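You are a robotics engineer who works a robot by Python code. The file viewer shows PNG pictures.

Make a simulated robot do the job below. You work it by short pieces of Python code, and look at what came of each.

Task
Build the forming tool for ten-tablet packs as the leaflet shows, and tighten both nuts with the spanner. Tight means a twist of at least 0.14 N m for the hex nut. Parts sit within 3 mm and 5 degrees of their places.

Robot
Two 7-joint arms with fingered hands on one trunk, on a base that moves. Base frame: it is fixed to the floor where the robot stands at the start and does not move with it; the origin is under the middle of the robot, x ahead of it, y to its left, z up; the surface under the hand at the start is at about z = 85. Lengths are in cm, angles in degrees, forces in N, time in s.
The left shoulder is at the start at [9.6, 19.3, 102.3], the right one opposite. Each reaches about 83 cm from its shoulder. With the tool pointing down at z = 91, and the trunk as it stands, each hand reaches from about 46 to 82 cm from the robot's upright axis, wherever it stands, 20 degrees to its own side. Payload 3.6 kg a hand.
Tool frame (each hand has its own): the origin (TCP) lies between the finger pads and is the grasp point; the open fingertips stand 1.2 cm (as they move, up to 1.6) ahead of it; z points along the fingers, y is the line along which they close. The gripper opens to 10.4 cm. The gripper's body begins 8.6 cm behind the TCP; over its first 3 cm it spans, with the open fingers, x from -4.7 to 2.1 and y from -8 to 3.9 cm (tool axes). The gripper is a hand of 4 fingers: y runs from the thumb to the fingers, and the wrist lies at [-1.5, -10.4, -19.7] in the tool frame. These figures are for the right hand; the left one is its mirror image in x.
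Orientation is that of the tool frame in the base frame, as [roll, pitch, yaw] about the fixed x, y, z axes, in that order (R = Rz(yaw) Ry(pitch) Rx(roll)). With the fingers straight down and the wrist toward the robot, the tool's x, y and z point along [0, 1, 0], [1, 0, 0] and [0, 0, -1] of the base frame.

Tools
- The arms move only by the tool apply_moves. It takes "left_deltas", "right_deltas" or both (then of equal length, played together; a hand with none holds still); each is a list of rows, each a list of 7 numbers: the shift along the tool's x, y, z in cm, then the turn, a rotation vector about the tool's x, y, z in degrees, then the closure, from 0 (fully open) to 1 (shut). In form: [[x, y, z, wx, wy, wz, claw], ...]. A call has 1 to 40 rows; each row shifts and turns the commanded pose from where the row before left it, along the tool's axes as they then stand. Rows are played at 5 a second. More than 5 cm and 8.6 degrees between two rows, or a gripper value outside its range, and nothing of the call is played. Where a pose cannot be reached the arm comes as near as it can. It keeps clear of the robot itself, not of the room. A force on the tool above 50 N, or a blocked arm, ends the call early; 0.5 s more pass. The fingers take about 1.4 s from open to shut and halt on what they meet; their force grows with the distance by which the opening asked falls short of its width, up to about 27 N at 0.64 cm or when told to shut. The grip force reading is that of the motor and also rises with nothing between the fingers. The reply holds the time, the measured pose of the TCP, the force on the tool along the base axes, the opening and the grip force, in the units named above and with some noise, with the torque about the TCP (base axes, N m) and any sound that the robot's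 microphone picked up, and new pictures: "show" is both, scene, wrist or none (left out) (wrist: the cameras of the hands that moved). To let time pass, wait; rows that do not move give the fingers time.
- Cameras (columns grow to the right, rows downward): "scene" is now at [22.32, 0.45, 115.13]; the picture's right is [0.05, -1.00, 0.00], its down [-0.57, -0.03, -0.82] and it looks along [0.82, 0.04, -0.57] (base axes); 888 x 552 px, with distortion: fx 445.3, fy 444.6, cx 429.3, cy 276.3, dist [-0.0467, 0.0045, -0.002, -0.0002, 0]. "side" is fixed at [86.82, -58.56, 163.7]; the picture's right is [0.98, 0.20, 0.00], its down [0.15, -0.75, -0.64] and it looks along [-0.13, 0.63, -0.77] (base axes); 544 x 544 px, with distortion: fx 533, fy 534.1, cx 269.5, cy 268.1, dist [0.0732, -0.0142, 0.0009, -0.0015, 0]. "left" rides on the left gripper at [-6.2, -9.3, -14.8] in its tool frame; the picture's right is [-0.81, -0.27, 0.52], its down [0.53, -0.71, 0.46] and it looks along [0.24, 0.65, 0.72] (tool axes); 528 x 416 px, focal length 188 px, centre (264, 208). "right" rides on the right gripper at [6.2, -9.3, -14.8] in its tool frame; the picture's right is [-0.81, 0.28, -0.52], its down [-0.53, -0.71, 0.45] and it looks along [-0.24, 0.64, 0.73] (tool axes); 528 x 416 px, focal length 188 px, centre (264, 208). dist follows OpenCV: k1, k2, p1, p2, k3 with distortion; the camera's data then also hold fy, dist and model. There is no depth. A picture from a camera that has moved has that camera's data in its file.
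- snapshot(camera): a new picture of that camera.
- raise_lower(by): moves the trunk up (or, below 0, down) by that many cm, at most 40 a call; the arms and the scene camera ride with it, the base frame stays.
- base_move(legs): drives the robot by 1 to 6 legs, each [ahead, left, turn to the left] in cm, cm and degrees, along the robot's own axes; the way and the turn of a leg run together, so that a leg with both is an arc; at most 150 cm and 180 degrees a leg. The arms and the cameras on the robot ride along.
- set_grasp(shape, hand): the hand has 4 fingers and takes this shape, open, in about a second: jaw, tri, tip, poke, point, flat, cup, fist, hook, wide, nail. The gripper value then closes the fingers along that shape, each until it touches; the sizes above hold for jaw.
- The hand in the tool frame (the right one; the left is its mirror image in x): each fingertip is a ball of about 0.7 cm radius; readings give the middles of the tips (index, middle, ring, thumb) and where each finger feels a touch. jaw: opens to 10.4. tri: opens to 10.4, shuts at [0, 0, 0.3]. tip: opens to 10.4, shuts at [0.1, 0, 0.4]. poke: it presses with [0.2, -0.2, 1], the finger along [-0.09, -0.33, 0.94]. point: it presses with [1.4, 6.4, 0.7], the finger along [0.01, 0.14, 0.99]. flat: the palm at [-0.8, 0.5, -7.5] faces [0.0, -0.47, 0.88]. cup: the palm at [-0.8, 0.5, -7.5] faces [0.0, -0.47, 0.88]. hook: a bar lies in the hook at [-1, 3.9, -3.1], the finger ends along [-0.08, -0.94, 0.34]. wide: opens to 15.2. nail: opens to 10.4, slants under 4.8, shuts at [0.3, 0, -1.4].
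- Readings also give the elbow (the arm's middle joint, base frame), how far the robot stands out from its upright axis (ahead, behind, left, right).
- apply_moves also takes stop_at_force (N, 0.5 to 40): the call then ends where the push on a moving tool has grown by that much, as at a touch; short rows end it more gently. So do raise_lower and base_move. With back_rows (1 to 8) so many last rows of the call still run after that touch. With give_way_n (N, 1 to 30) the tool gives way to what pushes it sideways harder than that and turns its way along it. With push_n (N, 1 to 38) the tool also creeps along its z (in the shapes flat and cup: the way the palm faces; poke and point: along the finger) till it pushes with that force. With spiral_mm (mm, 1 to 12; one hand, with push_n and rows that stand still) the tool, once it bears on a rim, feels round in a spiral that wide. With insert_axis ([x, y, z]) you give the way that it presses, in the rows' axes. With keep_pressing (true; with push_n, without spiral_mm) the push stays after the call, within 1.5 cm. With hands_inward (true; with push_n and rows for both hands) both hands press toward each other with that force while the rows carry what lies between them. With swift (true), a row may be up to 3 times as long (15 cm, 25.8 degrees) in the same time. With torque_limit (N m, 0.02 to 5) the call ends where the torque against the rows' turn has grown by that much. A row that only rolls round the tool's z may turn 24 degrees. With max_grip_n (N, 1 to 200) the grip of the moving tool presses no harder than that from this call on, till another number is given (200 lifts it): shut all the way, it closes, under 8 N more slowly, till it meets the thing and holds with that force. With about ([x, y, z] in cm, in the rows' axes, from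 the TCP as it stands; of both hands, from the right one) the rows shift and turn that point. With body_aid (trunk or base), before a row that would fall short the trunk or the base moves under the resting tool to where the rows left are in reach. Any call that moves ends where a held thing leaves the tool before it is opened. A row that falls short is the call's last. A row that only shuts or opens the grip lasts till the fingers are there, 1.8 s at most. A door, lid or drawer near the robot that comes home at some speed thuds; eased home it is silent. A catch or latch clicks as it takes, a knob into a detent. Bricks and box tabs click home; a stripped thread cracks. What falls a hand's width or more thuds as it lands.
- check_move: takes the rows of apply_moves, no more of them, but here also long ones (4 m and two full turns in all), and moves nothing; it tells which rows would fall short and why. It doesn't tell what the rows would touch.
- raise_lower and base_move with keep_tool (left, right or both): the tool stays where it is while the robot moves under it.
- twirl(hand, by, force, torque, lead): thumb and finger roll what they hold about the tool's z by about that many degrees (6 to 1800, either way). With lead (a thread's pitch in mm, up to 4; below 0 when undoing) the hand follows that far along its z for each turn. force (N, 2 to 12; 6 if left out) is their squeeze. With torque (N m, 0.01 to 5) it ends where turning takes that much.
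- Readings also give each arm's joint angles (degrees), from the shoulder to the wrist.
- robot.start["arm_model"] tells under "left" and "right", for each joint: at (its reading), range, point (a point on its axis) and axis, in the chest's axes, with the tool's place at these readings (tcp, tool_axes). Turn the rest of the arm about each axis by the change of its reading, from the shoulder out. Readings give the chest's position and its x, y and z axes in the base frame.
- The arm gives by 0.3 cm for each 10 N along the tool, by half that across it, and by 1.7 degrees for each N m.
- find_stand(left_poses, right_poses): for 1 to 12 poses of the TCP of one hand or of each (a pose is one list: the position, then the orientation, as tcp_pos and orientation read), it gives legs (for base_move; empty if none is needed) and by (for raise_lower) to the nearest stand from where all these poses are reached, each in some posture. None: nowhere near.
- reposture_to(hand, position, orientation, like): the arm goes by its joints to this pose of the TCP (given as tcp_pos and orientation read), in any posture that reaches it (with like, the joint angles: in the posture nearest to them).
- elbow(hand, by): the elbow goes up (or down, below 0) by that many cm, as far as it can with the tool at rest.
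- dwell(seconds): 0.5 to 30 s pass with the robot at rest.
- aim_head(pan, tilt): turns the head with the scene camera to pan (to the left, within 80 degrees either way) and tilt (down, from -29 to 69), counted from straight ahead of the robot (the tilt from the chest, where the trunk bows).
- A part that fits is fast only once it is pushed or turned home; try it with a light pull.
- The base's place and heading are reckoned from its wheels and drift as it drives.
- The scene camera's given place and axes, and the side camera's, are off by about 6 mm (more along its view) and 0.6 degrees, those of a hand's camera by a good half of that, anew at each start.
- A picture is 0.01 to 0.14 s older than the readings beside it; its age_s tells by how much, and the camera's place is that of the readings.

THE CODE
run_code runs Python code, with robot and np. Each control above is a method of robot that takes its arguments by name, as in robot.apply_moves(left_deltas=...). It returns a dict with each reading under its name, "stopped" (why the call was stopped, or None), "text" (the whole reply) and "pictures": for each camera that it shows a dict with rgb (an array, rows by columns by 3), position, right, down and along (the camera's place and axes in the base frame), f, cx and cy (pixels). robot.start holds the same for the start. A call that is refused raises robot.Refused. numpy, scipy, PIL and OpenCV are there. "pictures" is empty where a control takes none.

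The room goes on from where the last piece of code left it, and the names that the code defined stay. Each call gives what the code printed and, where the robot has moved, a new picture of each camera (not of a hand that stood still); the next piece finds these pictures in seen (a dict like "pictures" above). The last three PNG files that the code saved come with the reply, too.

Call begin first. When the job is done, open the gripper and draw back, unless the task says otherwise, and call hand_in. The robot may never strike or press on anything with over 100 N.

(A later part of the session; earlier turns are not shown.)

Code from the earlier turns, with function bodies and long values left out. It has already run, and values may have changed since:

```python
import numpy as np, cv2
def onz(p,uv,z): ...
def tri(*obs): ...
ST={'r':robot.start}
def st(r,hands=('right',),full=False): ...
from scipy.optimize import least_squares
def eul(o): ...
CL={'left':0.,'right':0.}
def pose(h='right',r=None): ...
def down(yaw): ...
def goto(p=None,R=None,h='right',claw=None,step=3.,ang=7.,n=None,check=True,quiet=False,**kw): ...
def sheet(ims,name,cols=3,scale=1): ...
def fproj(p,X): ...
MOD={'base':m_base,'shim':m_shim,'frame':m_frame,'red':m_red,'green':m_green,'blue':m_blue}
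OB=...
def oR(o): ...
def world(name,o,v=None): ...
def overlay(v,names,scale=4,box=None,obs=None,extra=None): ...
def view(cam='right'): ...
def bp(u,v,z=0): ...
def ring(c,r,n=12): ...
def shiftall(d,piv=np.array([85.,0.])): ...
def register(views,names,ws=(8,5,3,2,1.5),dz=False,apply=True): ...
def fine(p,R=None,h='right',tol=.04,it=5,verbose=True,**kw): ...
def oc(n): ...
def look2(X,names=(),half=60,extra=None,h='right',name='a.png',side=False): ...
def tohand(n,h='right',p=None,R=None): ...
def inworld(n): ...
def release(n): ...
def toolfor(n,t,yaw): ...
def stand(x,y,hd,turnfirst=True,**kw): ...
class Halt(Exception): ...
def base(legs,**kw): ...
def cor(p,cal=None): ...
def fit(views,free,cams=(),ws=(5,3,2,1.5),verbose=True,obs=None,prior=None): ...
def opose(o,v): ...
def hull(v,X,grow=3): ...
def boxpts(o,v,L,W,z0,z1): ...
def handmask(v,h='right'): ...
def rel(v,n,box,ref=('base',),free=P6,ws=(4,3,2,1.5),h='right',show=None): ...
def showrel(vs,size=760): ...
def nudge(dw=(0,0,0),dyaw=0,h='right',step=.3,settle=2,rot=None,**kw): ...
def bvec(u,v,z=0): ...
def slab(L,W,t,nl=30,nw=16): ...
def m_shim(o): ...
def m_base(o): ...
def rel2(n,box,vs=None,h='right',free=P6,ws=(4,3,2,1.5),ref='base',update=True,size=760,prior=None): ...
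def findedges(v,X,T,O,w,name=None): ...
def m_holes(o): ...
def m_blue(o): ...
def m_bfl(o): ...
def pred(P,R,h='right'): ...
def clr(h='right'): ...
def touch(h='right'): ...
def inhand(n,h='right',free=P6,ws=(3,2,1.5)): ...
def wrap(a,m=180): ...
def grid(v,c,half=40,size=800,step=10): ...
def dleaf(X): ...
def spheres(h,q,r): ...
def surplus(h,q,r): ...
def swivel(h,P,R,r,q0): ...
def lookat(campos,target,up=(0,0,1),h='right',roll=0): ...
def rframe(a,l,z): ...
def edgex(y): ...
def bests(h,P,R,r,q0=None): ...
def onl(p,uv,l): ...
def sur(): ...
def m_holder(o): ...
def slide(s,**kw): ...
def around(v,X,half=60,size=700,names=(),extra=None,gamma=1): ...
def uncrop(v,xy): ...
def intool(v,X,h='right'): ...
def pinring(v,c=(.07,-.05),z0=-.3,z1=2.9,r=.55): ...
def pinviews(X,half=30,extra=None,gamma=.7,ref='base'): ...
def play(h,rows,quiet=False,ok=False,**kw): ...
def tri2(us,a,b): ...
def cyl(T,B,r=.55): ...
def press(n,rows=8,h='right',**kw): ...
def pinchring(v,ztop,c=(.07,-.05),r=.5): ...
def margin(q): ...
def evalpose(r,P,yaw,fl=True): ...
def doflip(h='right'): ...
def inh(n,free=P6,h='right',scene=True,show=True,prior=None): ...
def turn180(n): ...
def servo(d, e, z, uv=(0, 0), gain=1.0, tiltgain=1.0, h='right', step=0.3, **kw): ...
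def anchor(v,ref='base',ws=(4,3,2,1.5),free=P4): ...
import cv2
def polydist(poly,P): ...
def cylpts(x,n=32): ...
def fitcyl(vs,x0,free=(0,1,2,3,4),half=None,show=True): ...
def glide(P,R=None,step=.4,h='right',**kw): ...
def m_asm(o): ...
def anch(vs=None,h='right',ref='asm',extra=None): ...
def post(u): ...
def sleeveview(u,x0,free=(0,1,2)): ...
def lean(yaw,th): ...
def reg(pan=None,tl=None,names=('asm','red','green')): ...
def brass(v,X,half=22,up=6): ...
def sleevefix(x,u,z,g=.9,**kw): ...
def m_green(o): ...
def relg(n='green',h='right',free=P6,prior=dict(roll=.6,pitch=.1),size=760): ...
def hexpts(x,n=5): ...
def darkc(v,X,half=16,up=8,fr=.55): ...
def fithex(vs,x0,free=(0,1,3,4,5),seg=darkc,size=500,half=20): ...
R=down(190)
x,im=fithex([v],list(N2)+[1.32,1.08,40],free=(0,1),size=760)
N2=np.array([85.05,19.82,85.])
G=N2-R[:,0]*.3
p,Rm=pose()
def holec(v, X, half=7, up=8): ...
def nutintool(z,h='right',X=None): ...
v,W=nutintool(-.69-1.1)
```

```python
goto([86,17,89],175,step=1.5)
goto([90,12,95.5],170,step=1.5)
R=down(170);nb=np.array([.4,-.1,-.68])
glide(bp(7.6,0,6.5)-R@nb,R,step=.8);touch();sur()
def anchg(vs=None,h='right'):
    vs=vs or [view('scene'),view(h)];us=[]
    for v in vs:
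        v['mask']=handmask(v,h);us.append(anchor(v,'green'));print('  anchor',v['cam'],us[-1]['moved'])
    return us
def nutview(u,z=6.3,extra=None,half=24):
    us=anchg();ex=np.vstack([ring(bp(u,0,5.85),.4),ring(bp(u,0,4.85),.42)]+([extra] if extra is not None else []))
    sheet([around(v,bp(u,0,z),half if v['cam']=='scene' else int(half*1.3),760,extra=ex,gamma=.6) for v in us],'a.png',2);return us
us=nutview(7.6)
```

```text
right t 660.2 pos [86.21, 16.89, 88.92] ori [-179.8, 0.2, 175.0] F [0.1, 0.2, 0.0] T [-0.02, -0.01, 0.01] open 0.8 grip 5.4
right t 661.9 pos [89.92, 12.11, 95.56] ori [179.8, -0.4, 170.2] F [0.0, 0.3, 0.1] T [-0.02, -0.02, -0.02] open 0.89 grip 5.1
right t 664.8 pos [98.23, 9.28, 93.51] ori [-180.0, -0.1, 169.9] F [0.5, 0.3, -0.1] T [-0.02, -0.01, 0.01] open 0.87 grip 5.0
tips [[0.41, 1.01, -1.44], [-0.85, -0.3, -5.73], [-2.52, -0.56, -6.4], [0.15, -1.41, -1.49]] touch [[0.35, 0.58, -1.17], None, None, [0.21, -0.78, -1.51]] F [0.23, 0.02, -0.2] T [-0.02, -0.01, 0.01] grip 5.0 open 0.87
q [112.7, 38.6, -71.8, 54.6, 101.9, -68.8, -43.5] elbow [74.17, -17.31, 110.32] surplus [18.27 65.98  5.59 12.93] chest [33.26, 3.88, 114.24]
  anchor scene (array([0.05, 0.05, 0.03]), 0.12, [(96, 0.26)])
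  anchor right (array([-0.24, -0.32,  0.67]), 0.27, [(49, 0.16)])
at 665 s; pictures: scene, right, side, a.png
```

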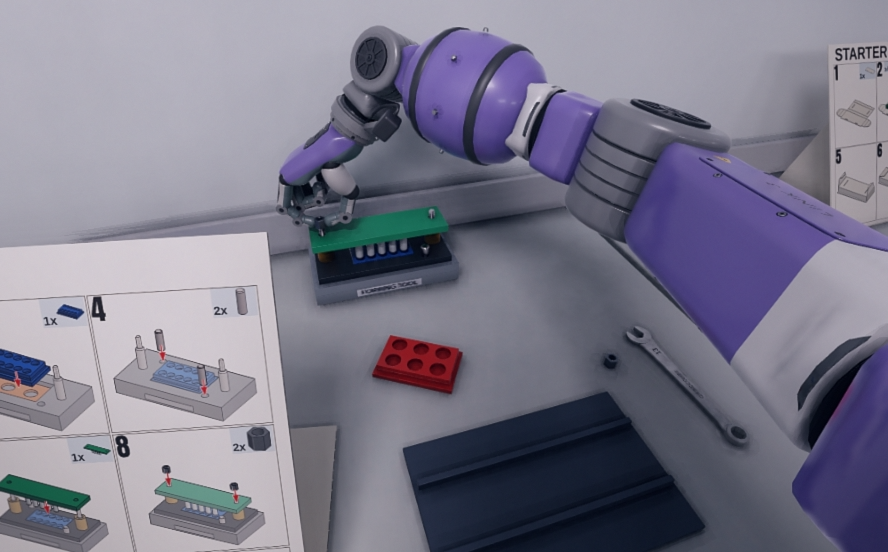

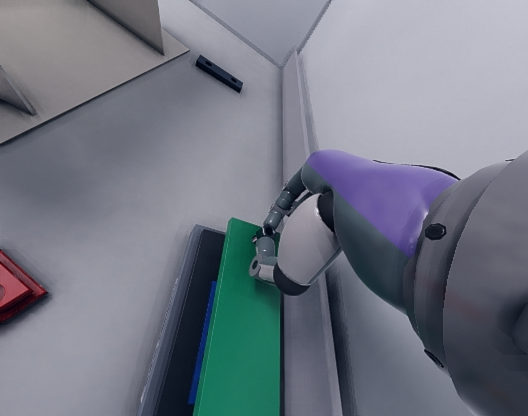

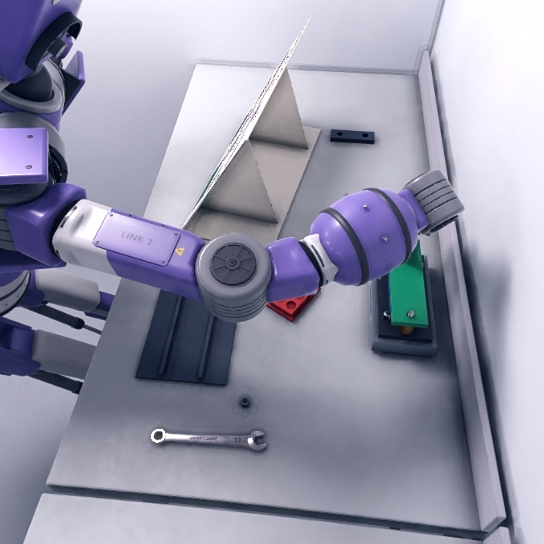

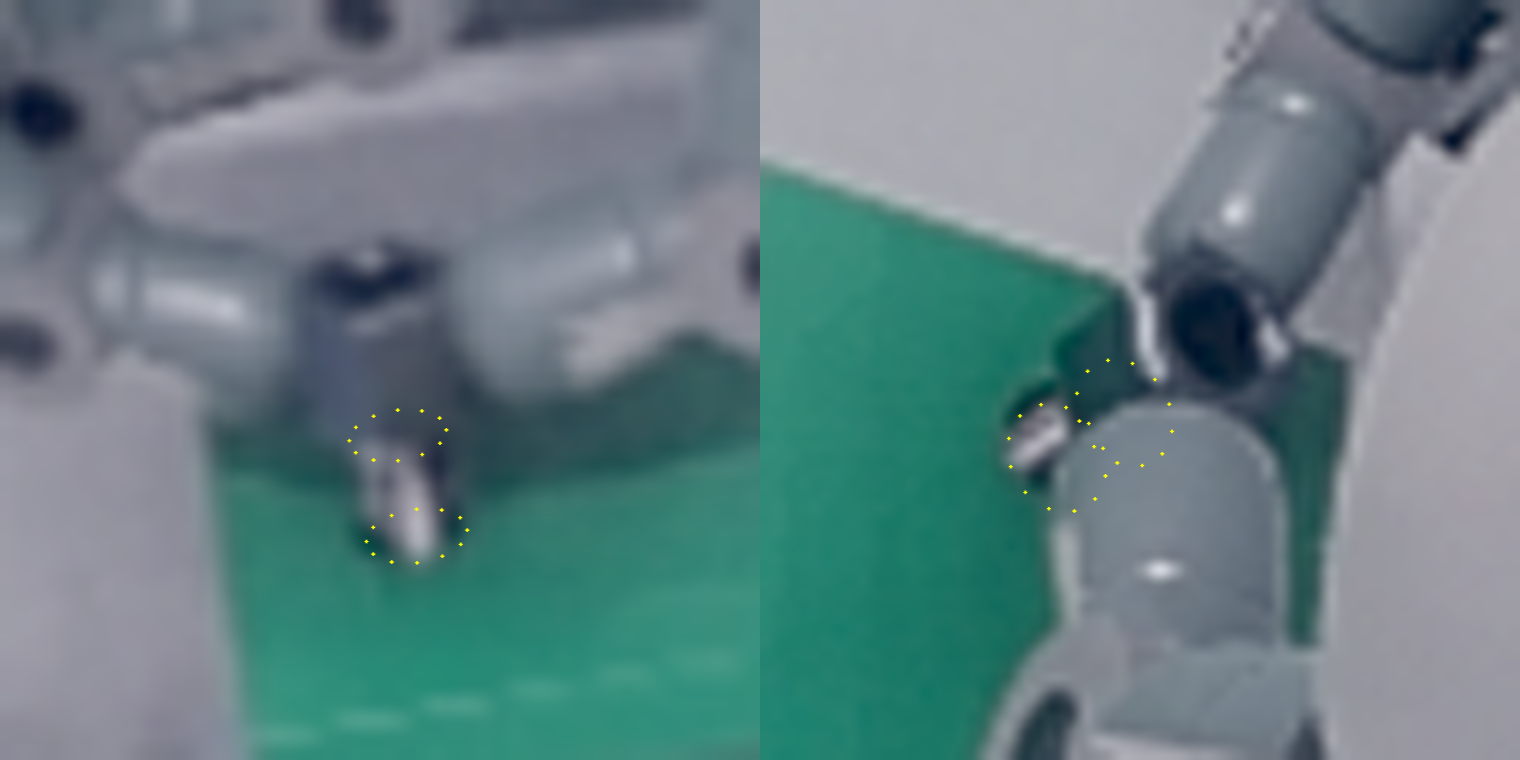

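```python
def anchor2(v,names=('green',),ws=(4,3,2,1.5),pz=8):
    # rigid x,y,z,yaw shift of the assembly as seen in one view -> corrected camera
    piv=bp(0,0,3);W={n:world(n,OB[n]) for n in names};x=np.zeros(4)
    def tf(X,x): return (X-piv)@eul([0,0,x[3]]).T+piv+x[:3]
    for w in ws:
        Rz=eul([0,0,x[3]]);M=[(n,)+findedges(v,tf(W[n][0],x),W[n][1]@Rz.T,W[n][2]@Rz.T,w,n) for n in names]
        def res(x): return np.concatenate([np.sum((fproj(cor(v),tf(W[n][0][i],x))-e)*nn,1) for n,i,e,nn in M if len(i)]+[np.tile(x*np.array([.5,.5,pz,.3])/3,9)])
        S=least_squares(res,x,loss='cauchy',f_scale=max(.35,w/5));x=S.x
    dR=eul([0,0,x[3]]).T;inv=lambda X:dR@(np.array(X)-x[:3]-piv)+piv
    u={k:a for k,a in v.items() if k!='R0'};u['position']=inv(v['position'])
    for k in ('right','down','along'): u[k]=dR@np.array(v[k])
    u['tool']=dict(v['tool'])
    if v['cam'] in ('left','right'): p,R=v['tool'][v['cam']];u['tool'][v['cam']]=(inv(p),dR@R)
    u['moved']=(x.round(2),[len(m[1]) for m in M],round(float(np.median(abs(S.fun[:-36]))),2));return u
def anchg(vs=None,h='right',mask=None):
    vs=vs or [view('scene'),view(h)];us=[]
    for v in vs:
        v['mask']=handmask(v,h)
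        if mask is not None: v['mask']=v['mask']|mask(v)
        m=hull(v,boxpts(OB['green'],v,18.4,5.6,0,-1),3)|hull(v,boxpts(OB['green'],v,7.4,3.9,0,-3.7),2)
        for u in (7.6,-7.6): m=m|hull(v,cylpts(list(bp(u,0,1))+[1.1,2.9,0,0]),2)
        v['masks']={'asm':m};us.append(anchor2(v,('green','asm')));print('  anchor',v['cam'],us[-1]['moved'])
    return us
us=nutview(7.6)
def rel(X,u,z=0): return oR(OB['base']).T@(np.ravel(X)-bp(u,0,z))
T=tri2(us,(372,276),(1215,330));print(T,rel(T[0],7.6))
for k,pt in ((0,(413,530)),): print('stud foot',rel(onz(cor(us[0]),uncrop(us[0],pt),bp(0,0,4.85)[2]),7.6))
```

```text
anchor scene (array([0.07, 0.04, 0.02, 0.17]), [97, 21], 0.25)
  anchor right (array([-0.23, -0.3 ,  0.65,  0.33]), [50, 7], 0.19)
(array([97.7 ,  9.22, 95.31]), array([0.03, 0.03])) [-0.05  0.23  7.49]
stud foot [ 0.03 -0.1   4.85]
at 665 s; pictures: a.png
```

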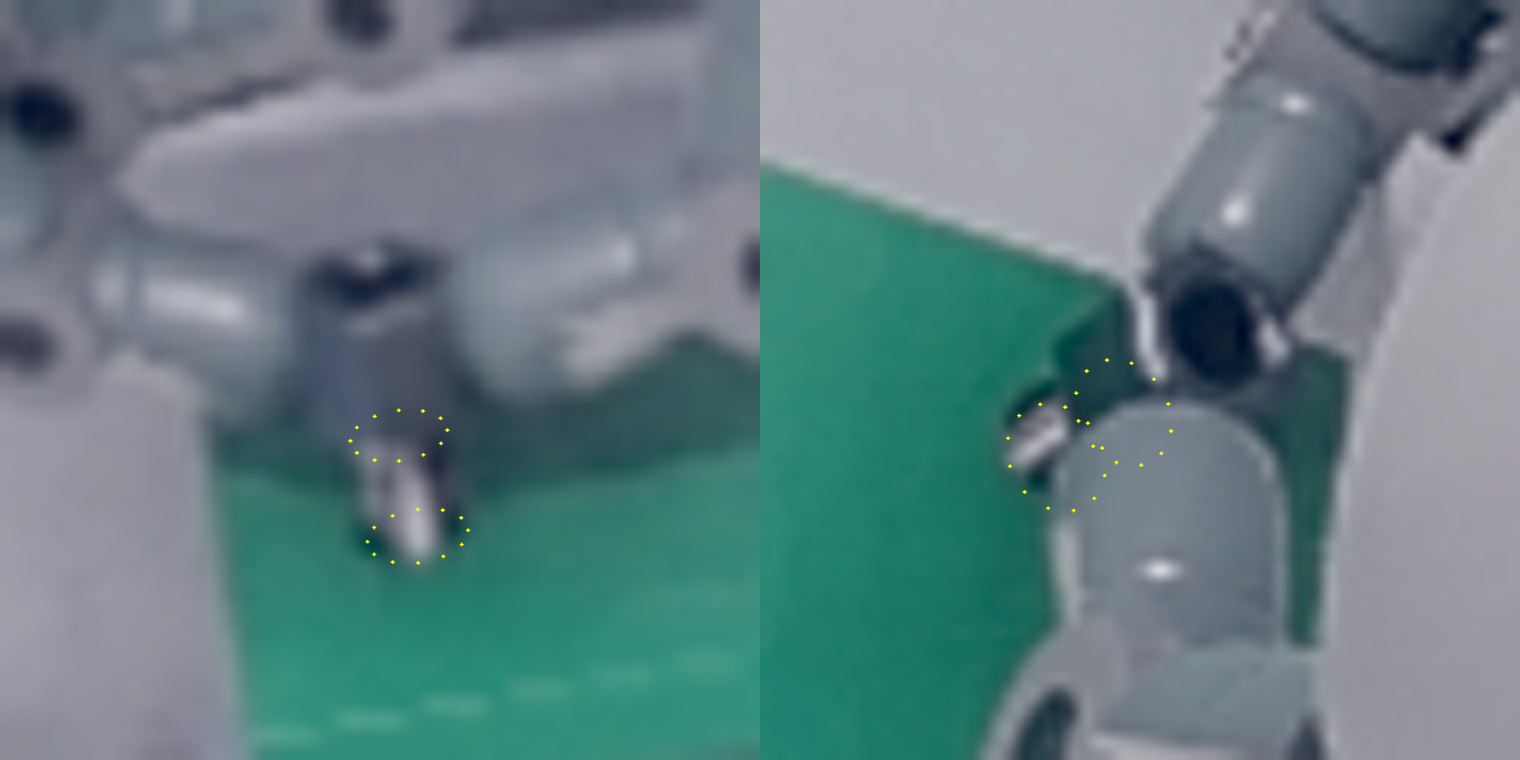

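```python
v=view();u=us[1]
sheet([overlay(v,['green','asm'],760,box=(140,200,356,416)),overlay(u,['green','asm'],760,box=(140,200,356,416))],'a.png',2)
print(OB['green'])
```

```text
{'x': 98.64499554455651, 'y': 1.7236269062035645, 'z': 92.66653088867781, 'yaw': 95.40390708692648, 'L': 18.35350519253477, 'W': 5.547308247181195, 'a': 7.608151969511293, 'r': 0.44240424525000716, 't': 0.9691885985472433, 'roll': 0, 'pitch': 0}
at 665 s; pictures: a.png
```

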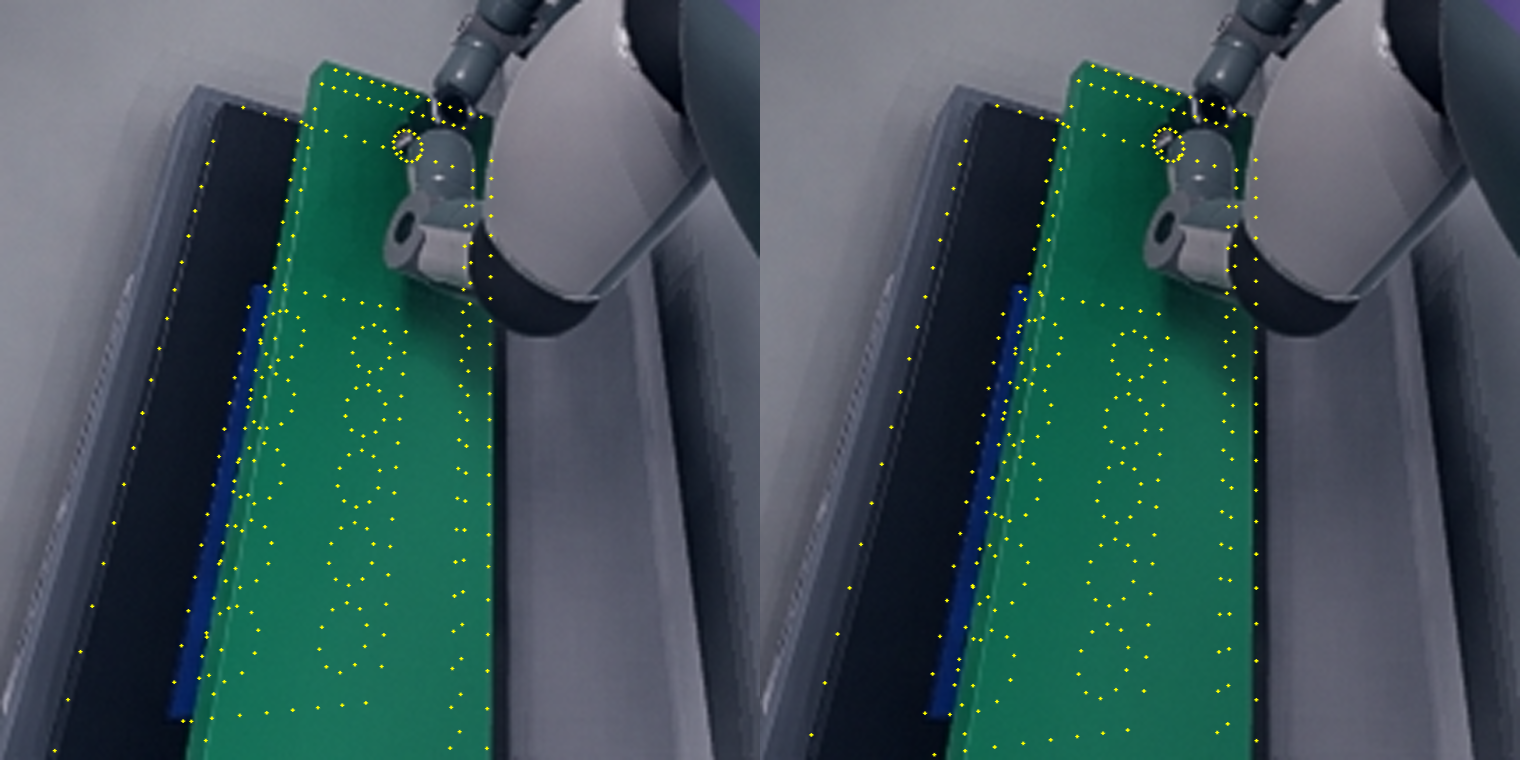

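```python
MOD['plate']=lambda o: slab(o['L'],o['W'],o['t'],30,14)
OB['plate']=dict(OB['green'])
vs=[view('scene'),view()]
for v in vs: v['mask']=handmask(v)
for v in vs:
    ob={'plate':dict(OB['plate'])};fit([v],{'plate':('x','y','yaw','W')},obs=ob,ws=(3,2,1.5))
OB['plate'].update(W=5.6,L=18.4,t=1.0)
def anchg(vs=None,h='right',mask=None):
    vs=vs or [view('scene'),view(h)];us=[]
    for v in vs:
        v['mask']=handmask(v,h)
        if mask is not None: v['mask']=v['mask']|mask(v)
        m=hull(v,boxpts(OB['plate'],v,18.4,5.6,0,-1),3)|hull(v,boxpts(OB['plate'],v,7.4,3.9,0,-3.7),2)
        for u in (7.6,-7.6): m=m|hull(v,cylpts(list(bp(u,0,1))+[1.1,2.9,0,0]),2)
        v['masks']={'asm':m};us.append(anchor2(v,('plate','asm'),pz=25));print('  anchor',v['cam'],us[-1]['moved'])
    return us
us=nutview(7.6)
cs=[holec(u,bp(7.6,.1,7.5),half=4 if u['cam']=='scene' else 7) for u in us];T=tri((cor(us[0]),cs[0]),(cor(us[1]),cs[1]));print(T,rel(T[0],7.6))
p,R=us[1]['tool']['right'];print(R.T@(T[0]-p))
```

```text
views n/mad [(78, 0.12)]
plate {'x': 98.78, 'y': 1.8, 'yaw': 95.32, 'W': 5.55}
views n/mad [(46, 0.06)]
plate {'x': 98.69, 'y': 1.89, 'yaw': 95.47, 'W': 5.64}
  anchor scene (array([ 0.18,  0.06, -0.  , -0.02]), [78, 18], 0.19)
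  anchor right (array([0.04, 0.13, 0.02, 0.06]), [46, 17], 0.2)
(array([97.83,  9.26, 95.14]), array([0.02, 0.02])) [-0.02  0.1   7.32]
[ 0.39  0.04 -1.64]
at 665 s; pictures: a.png
```

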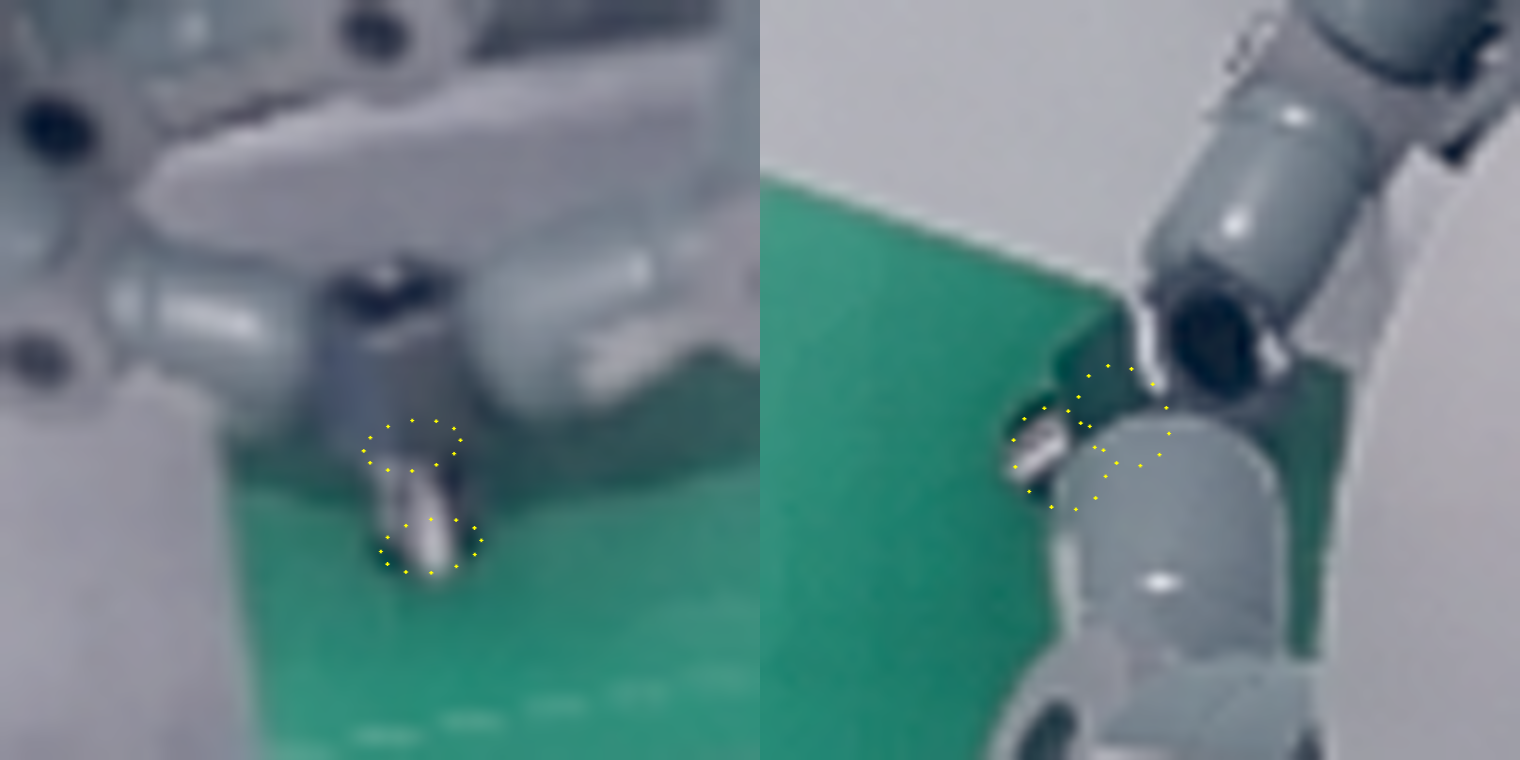

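```python
def nutpos(u,z,v0=0):
    us=nutview(u,z-1)
    cs=[holec(w,bp(u,v0,z),half=4 if w['cam']=='scene' else 7) for w in us];T=tri((cor(us[0]),cs[0]),(cor(us[1]),cs[1]))
    p,R=us[1]['tool']['right'];d=rel(T[0],u);print('nut top rel',d,T[1],'in tool',R.T@(T[0]-p),'tool rel',rel(p,u));ST['us']=us;return d
r=nudge([0,0,-.9],step=.08,stop_at_force=1.8,ok=True);touch()
p,R=pose();d=nutpos(7.6,7.32+p[2]-93.51)
```

```text
STOPPED: stopped in row 14 (right hand): the force on the tool changed by as much as was asked; the commanded pose now lies on the row's line, as far along as the tool got
right t 668.0 pos [98.28, 9.27, 92.88] ori [-180.0, 0.0, 169.9] F [1.8, -0.1, -0.2] T [0.03, 0.02, -0.01] open 0.86 grip 4.9
tips [[0.33, 1.17, -1.34], [-0.85, -0.3, -5.73], [-2.52, -0.56, -6.4], [0.15, -1.41, -1.49]] touch [[0.17, 0.47, -0.99], None, None, [0.18, -0.79, -1.45]] F [0.82, 0.48, -0.13] T [0.03, 0.02, -0.01] grip 4.9 open 0.86
  anchor scene (array([ 0.18,  0.04, -0.  , -0.03]), [74, 19], 0.2)
  anchor right (array([-0.04,  0.18,  0.02,  0.17]), [43, 15], 0.16)
nut top rel [-0.04 -0.08  6.52] [0.01 0.01] in tool [ 0.35  0.11 -1.48] tool rel [-0.24 -0.39  5.05]
at 668 s; pictures: scene, right, side, a.png
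```

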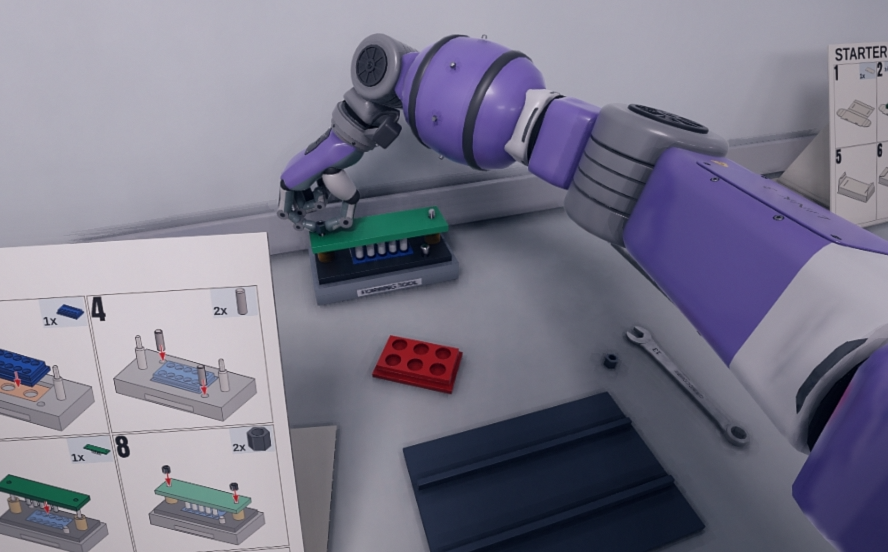

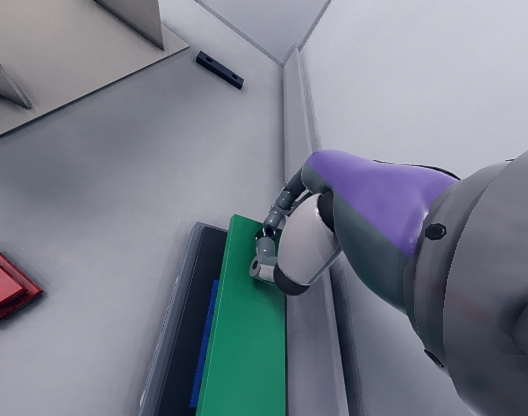

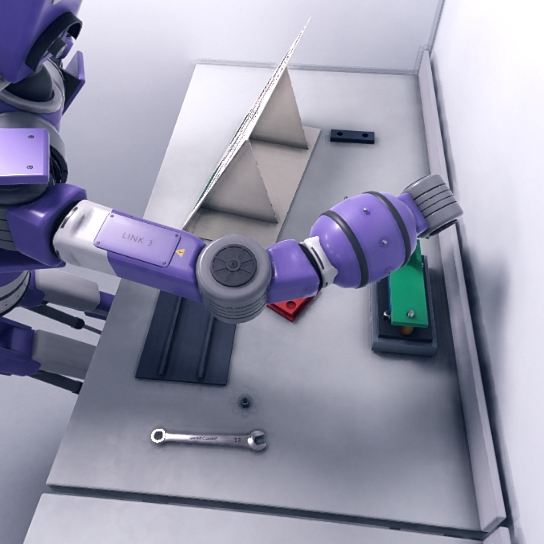

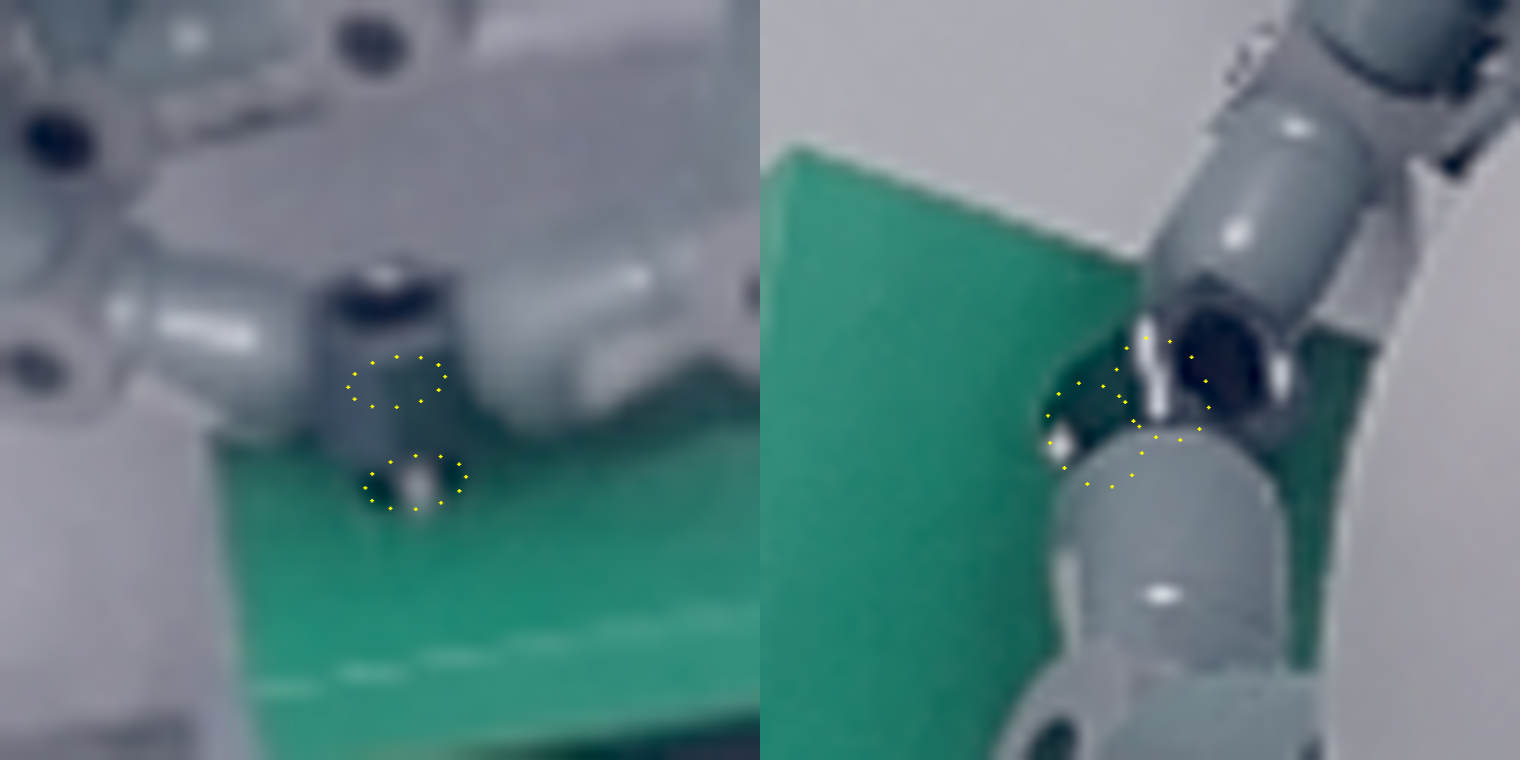

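```python
r=press(2,rows=6);print(r['text'].split('\n')[0:1],[l for l in r['text'].split('\n') if 'sound' in l or 'heard' in l])
p,R=pose();d=nutpos(7.6,6.52+p[2]-92.88)
```

```text
right t 669.5 pos [98.3, 9.25, 92.58] ori [-180.0, 0.0, 169.9] F [0.3, -0.1, 2.3] T [0.01, 0.0, -0.01] open 0.89 grip 4.8
tips [[0.43, 1.08, -1.35], [-0.85, -0.3, -5.73], [-2.52, -0.56, -6.4], [0.15, -1.41, -1.49]] touch [[0.2, 0.57, -1.07], None, None, [0.19, -0.76, -1.51]] F [0.72, 0.01, 1.82] T [0.01, 0.0, -0.01] grip 4.8 open 0.89
['time: 669.5'] []
  anchor scene (array([ 0.18,  0.04, -0.  , -0.07]), [73, 19], 0.21)
  anchor right (array([-0.05,  0.1 ,  0.01,  0.03]), [41, 16], 0.17)
nut top rel [-0.03 -0.04  6.54] [0.02 0.02] in tool [ 0.4   0.05 -1.79] tool rel [-0.18 -0.41  4.75]
at 670 s; pictures: scene, side, a.png
```

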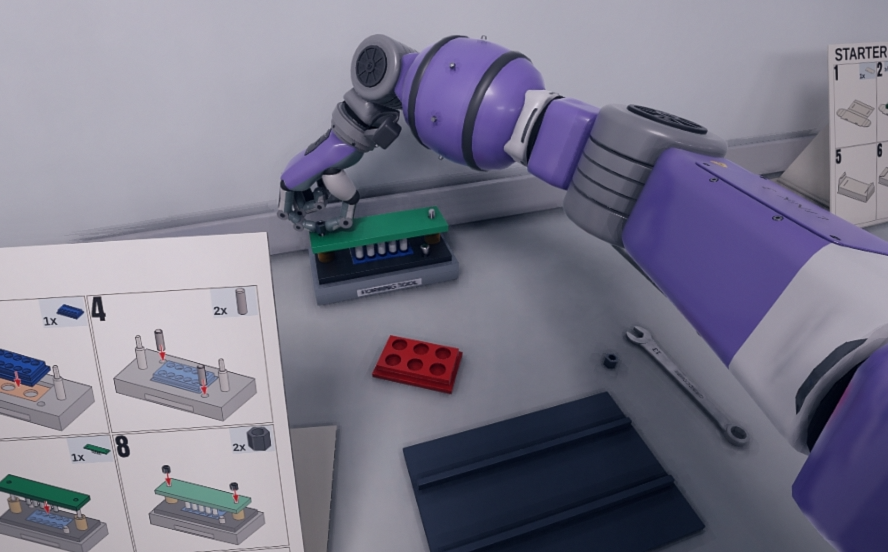

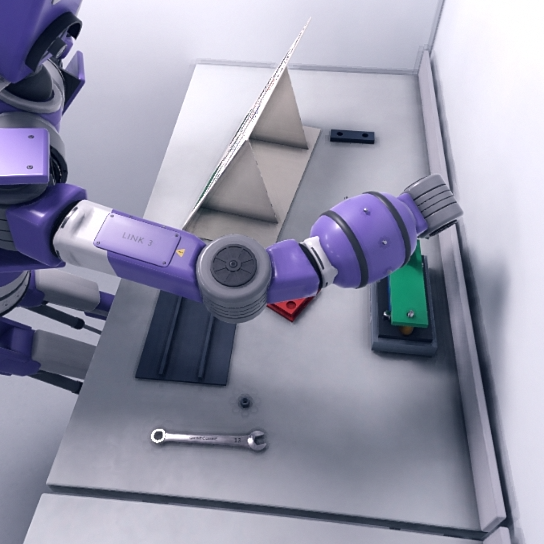

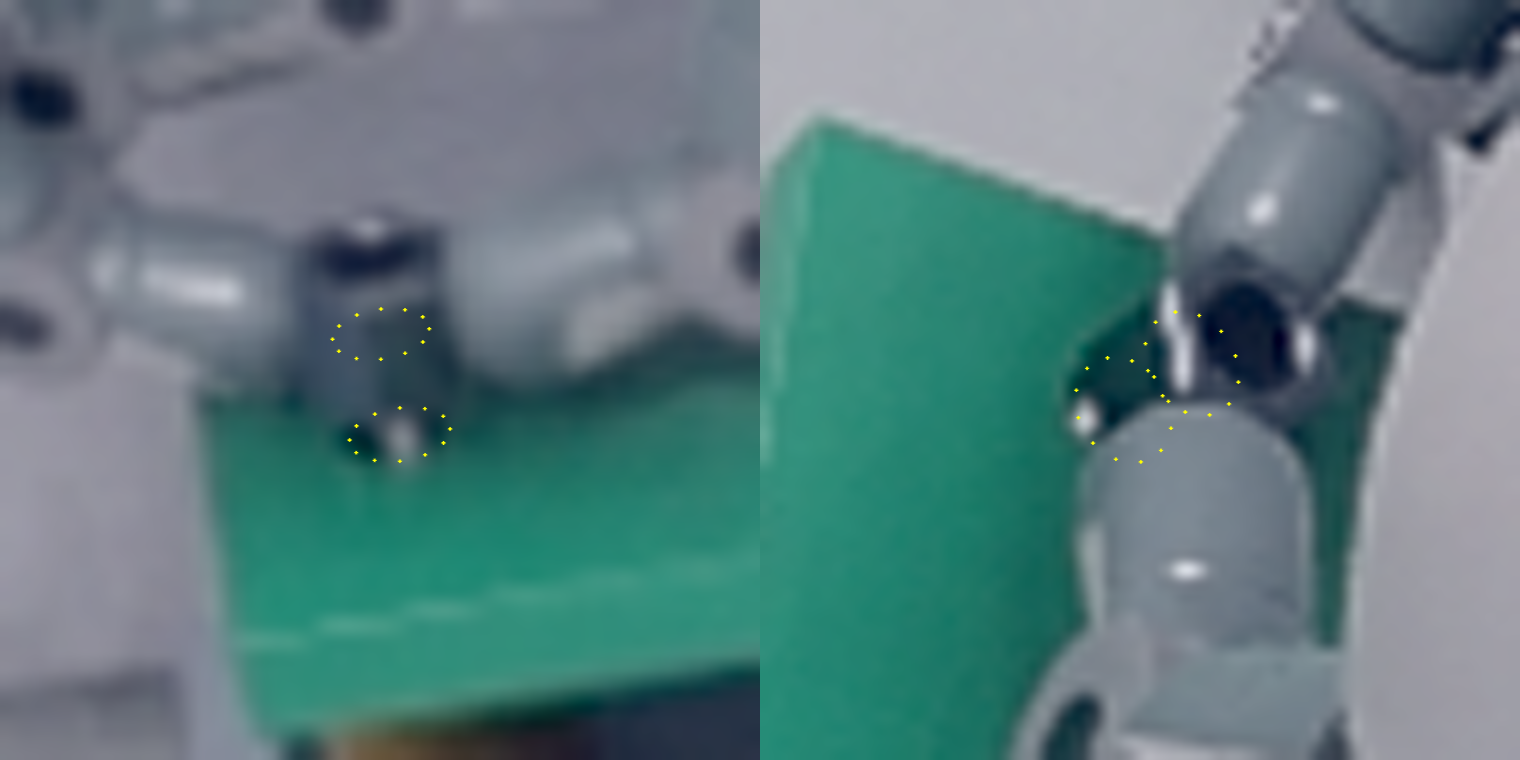

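```python
def tw(by,h='right',**kw):
    r=robot.twirl(hand=h,by=by,**kw);ST['r']=r;st(r,(h,))
    known=('time','left','right_','right j','trunk','robot x','stands','chest','head','stops so far')
    print([l for l in r['text'].split('\n') if not l.startswith(known)]);touch(h)
    CL[h]=float(np.clip(1-r[h+'_opening']/10.4,0,1));return r
r=tw(180,lead=1.25,force=5)
p,R=pose();d=nutpos(7.6,6.5)
```

```text
right t 682.3 pos [98.29, 9.27, 92.53] ori [-180.0, 0.0, 169.9] F [-0.1, -0.4, 0.0] T [0.01, 0.04, 0.0] open 1.65 grip 0.1
['fingers rolled: 181.0', 'strokes: 6']
tips [[0.67, 1.53, -1.46], [-0.86, -0.27, -5.0], [-2.48, -0.63, -5.74], [-0.12, -1.63, -1.5]] touch None F None T [0.01, 0.04, 0.0] grip 0.1 open 1.65
  anchor scene (array([ 0.19,  0.04, -0.01, -0.05]), [73, 19], 0.22)
  anchor right (array([-0.09,  0.1 ,  0.  ,  0.14]), [39, 16], 0.14)
nut top rel [-0.05 -0.03  6.44] [0.01 0.01] in tool [ 0.43 -0.   -1.73] tool rel [-0.16 -0.45  4.71]
at 682 s; pictures: scene, right, side, a.png
```

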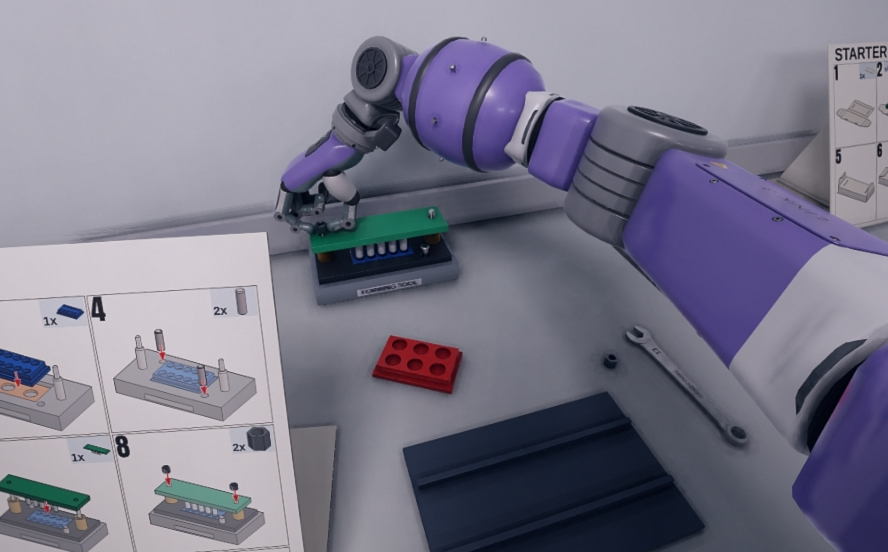

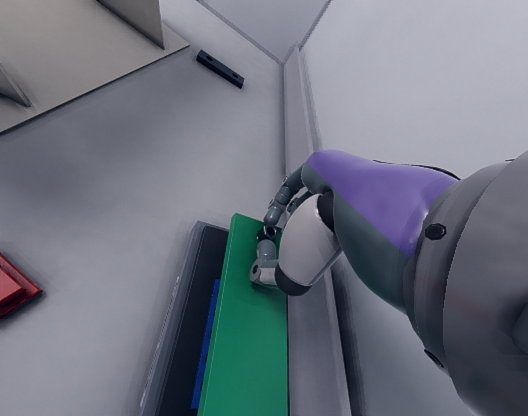

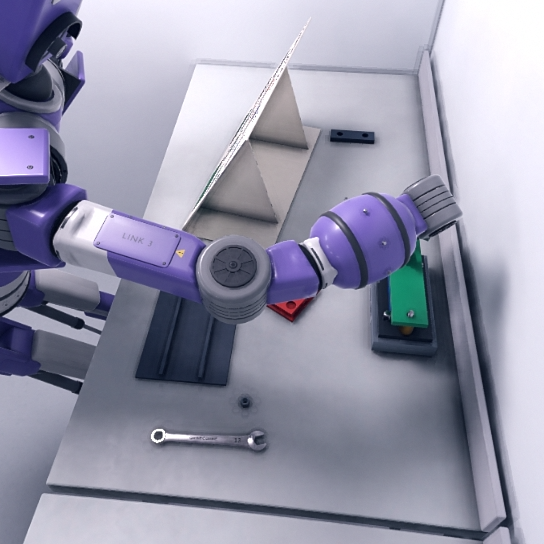

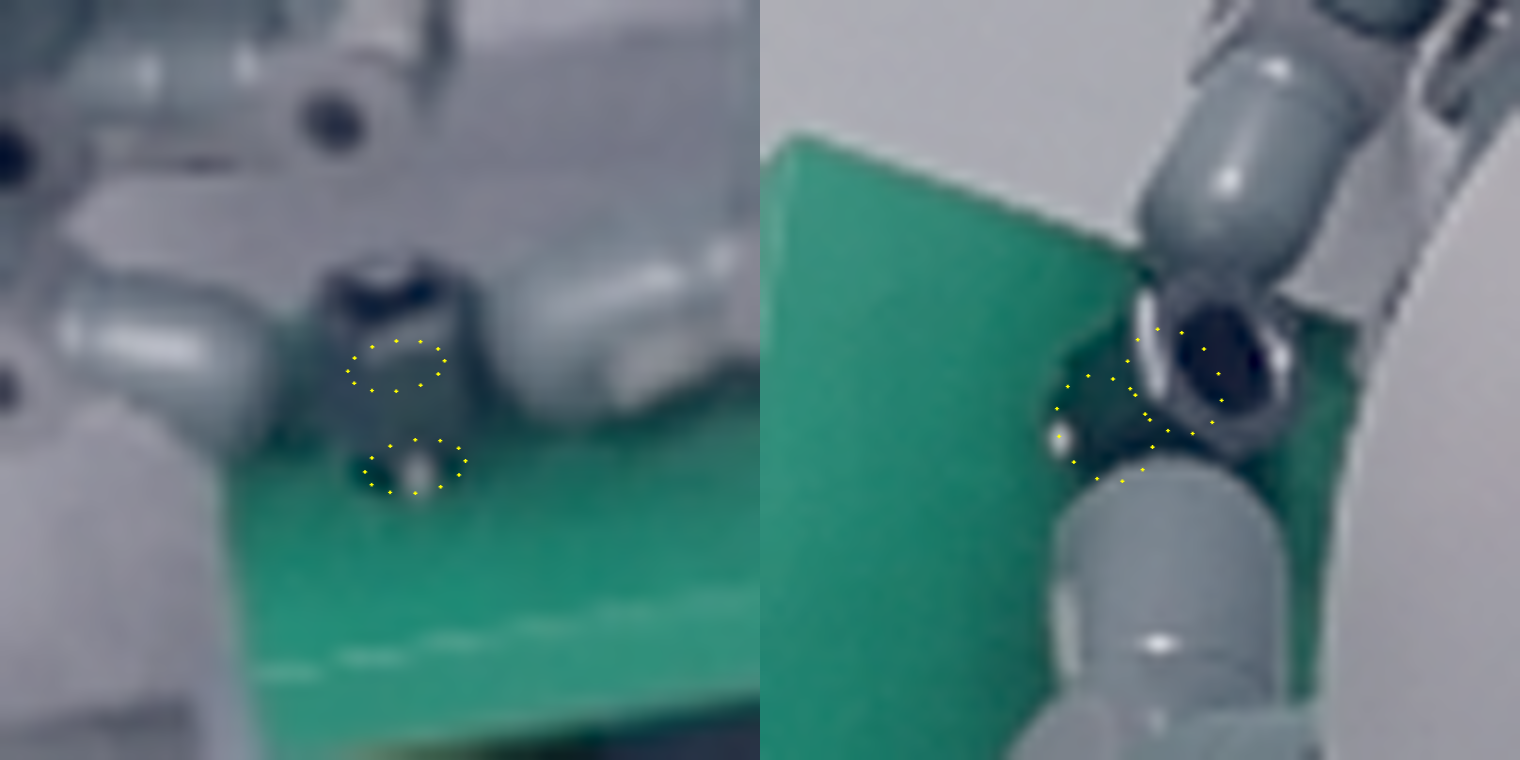

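```python
r=tw(720,lead=1.25,force=5)
p,R=pose();d=nutpos(7.6,6.25)
```

```text
right t 722.5 pos [98.25, 9.17, 92.32] ori [-180.0, 0.0, 169.9] F [-1.0, 0.1, -0.8] T [-0.01, 0.02, 0.0] open 1.6 grip 0.2
['fingers rolled: 720.0', 'strokes: 19']
tips [[0.67, 1.53, -1.46], [-0.86, -0.39, -4.85], [-2.39, -0.7, -5.69], [0.02, -1.56, -1.42]] touch None F [0.06, 0.08, 0.15] T [-0.01, 0.02, 0.0] grip 0.2 open 1.6
  anchor scene (array([ 0.22,  0.04, -0.01, -0.04]), [71, 18], 0.21)
  anchor right (array([-0.04,  0.03,  0.02, -0.15]), [43, 17], 0.2)
nut top rel [ 0.04 -0.07  6.09] [0.04 0.04] in tool [ 0.3   0.15 -1.61] tool rel [-0.18 -0.33  4.49]
at 722 s; pictures: scene, side, a.png
```

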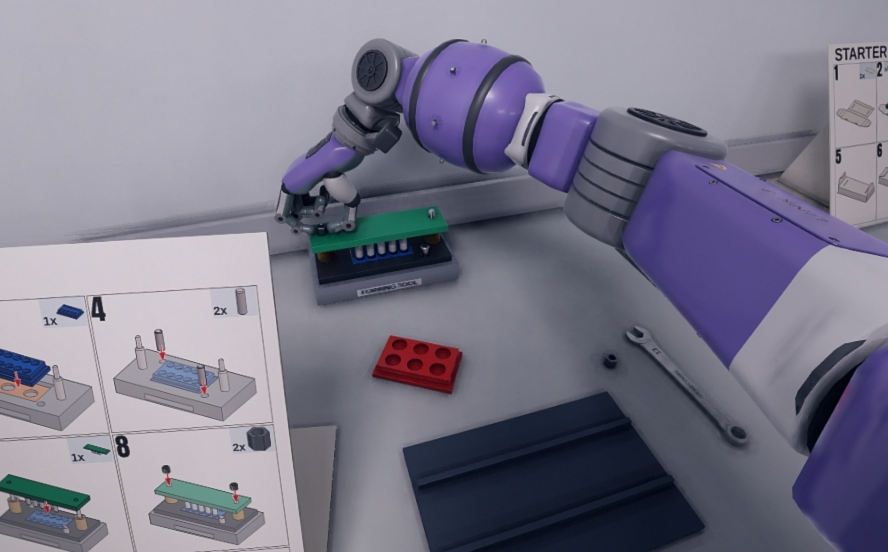

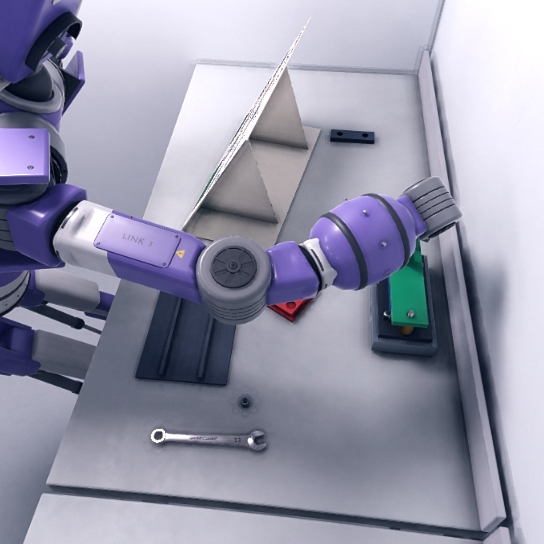

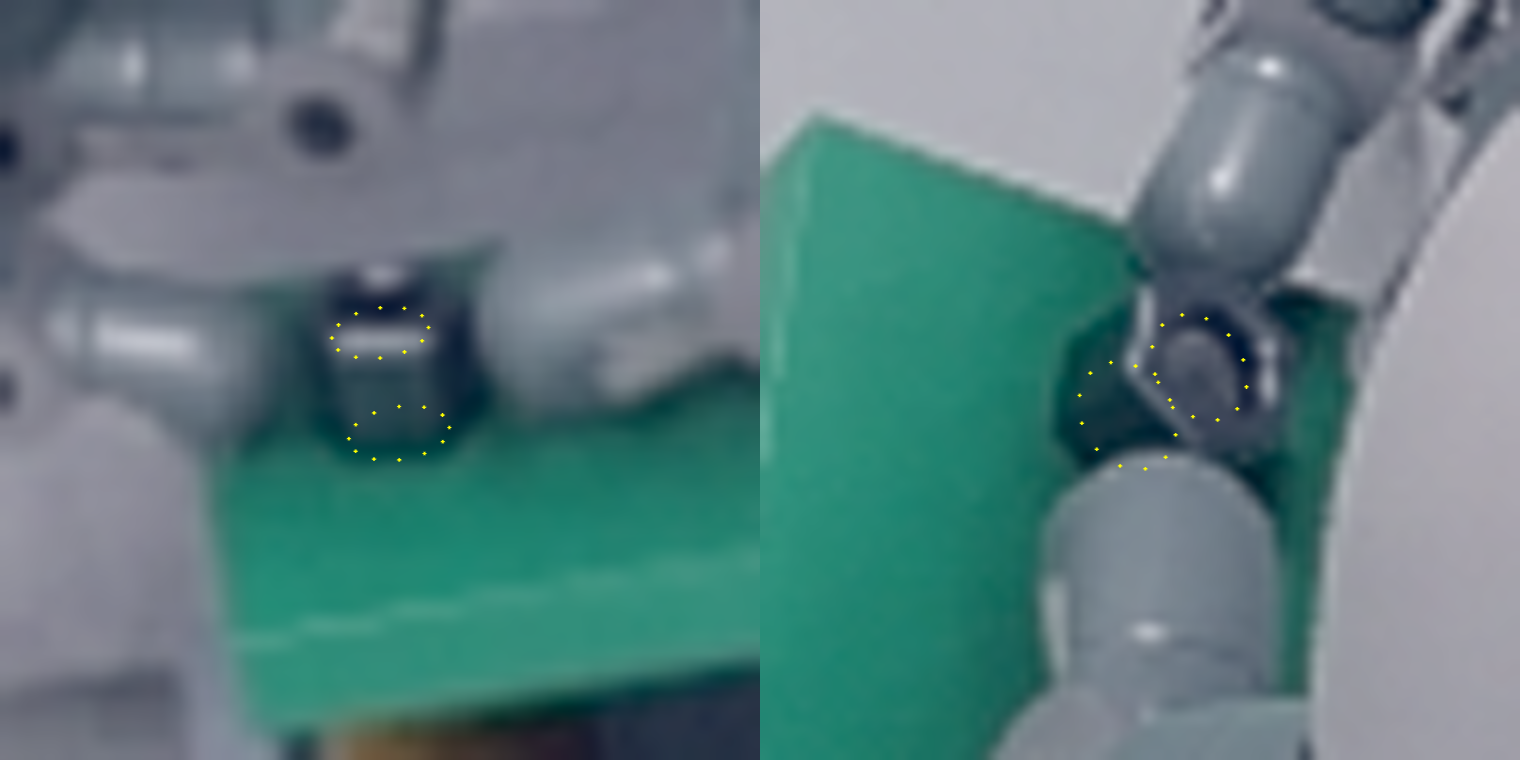

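```python
r=tw(400,lead=1.25,force=4)
p,R=pose();us=nutview(7.6,5.4)
```

```text
STOPPED: it turns too hard, or the strokes slip, at about 0.07 N m
right t 737.2 pos [98.25, 9.2, 92.27] ori [-180.0, 0.0, 169.9] F [-0.4, 0.3, -0.1] T [0.01, 0.01, -0.01] open 1.89 grip 0.1
['fingers rolled: 207.0', 'strokes: 6', 'stopped: it turns too hard, or the strokes slip, at about 0.07 N m']
tips [[0.35, 1.69, -1.36], [-0.79, -0.27, -4.74], [-2.55, -0.68, -5.62], [0.3, -1.67, -1.63]] touch None F [0.48, -0.74, 0.03] T [0.01, 0.01, -0.01] grip 0.1 open 1.89
  anchor scene (array([ 0.2 ,  0.05, -0.01, -0.2 ]), [71, 19], 0.21)
  anchor right (array([-0.04,  0.04,  0.02, -0.14]), [43, 17], 0.15)
at 737 s; pictures: scene, side, a.png
```

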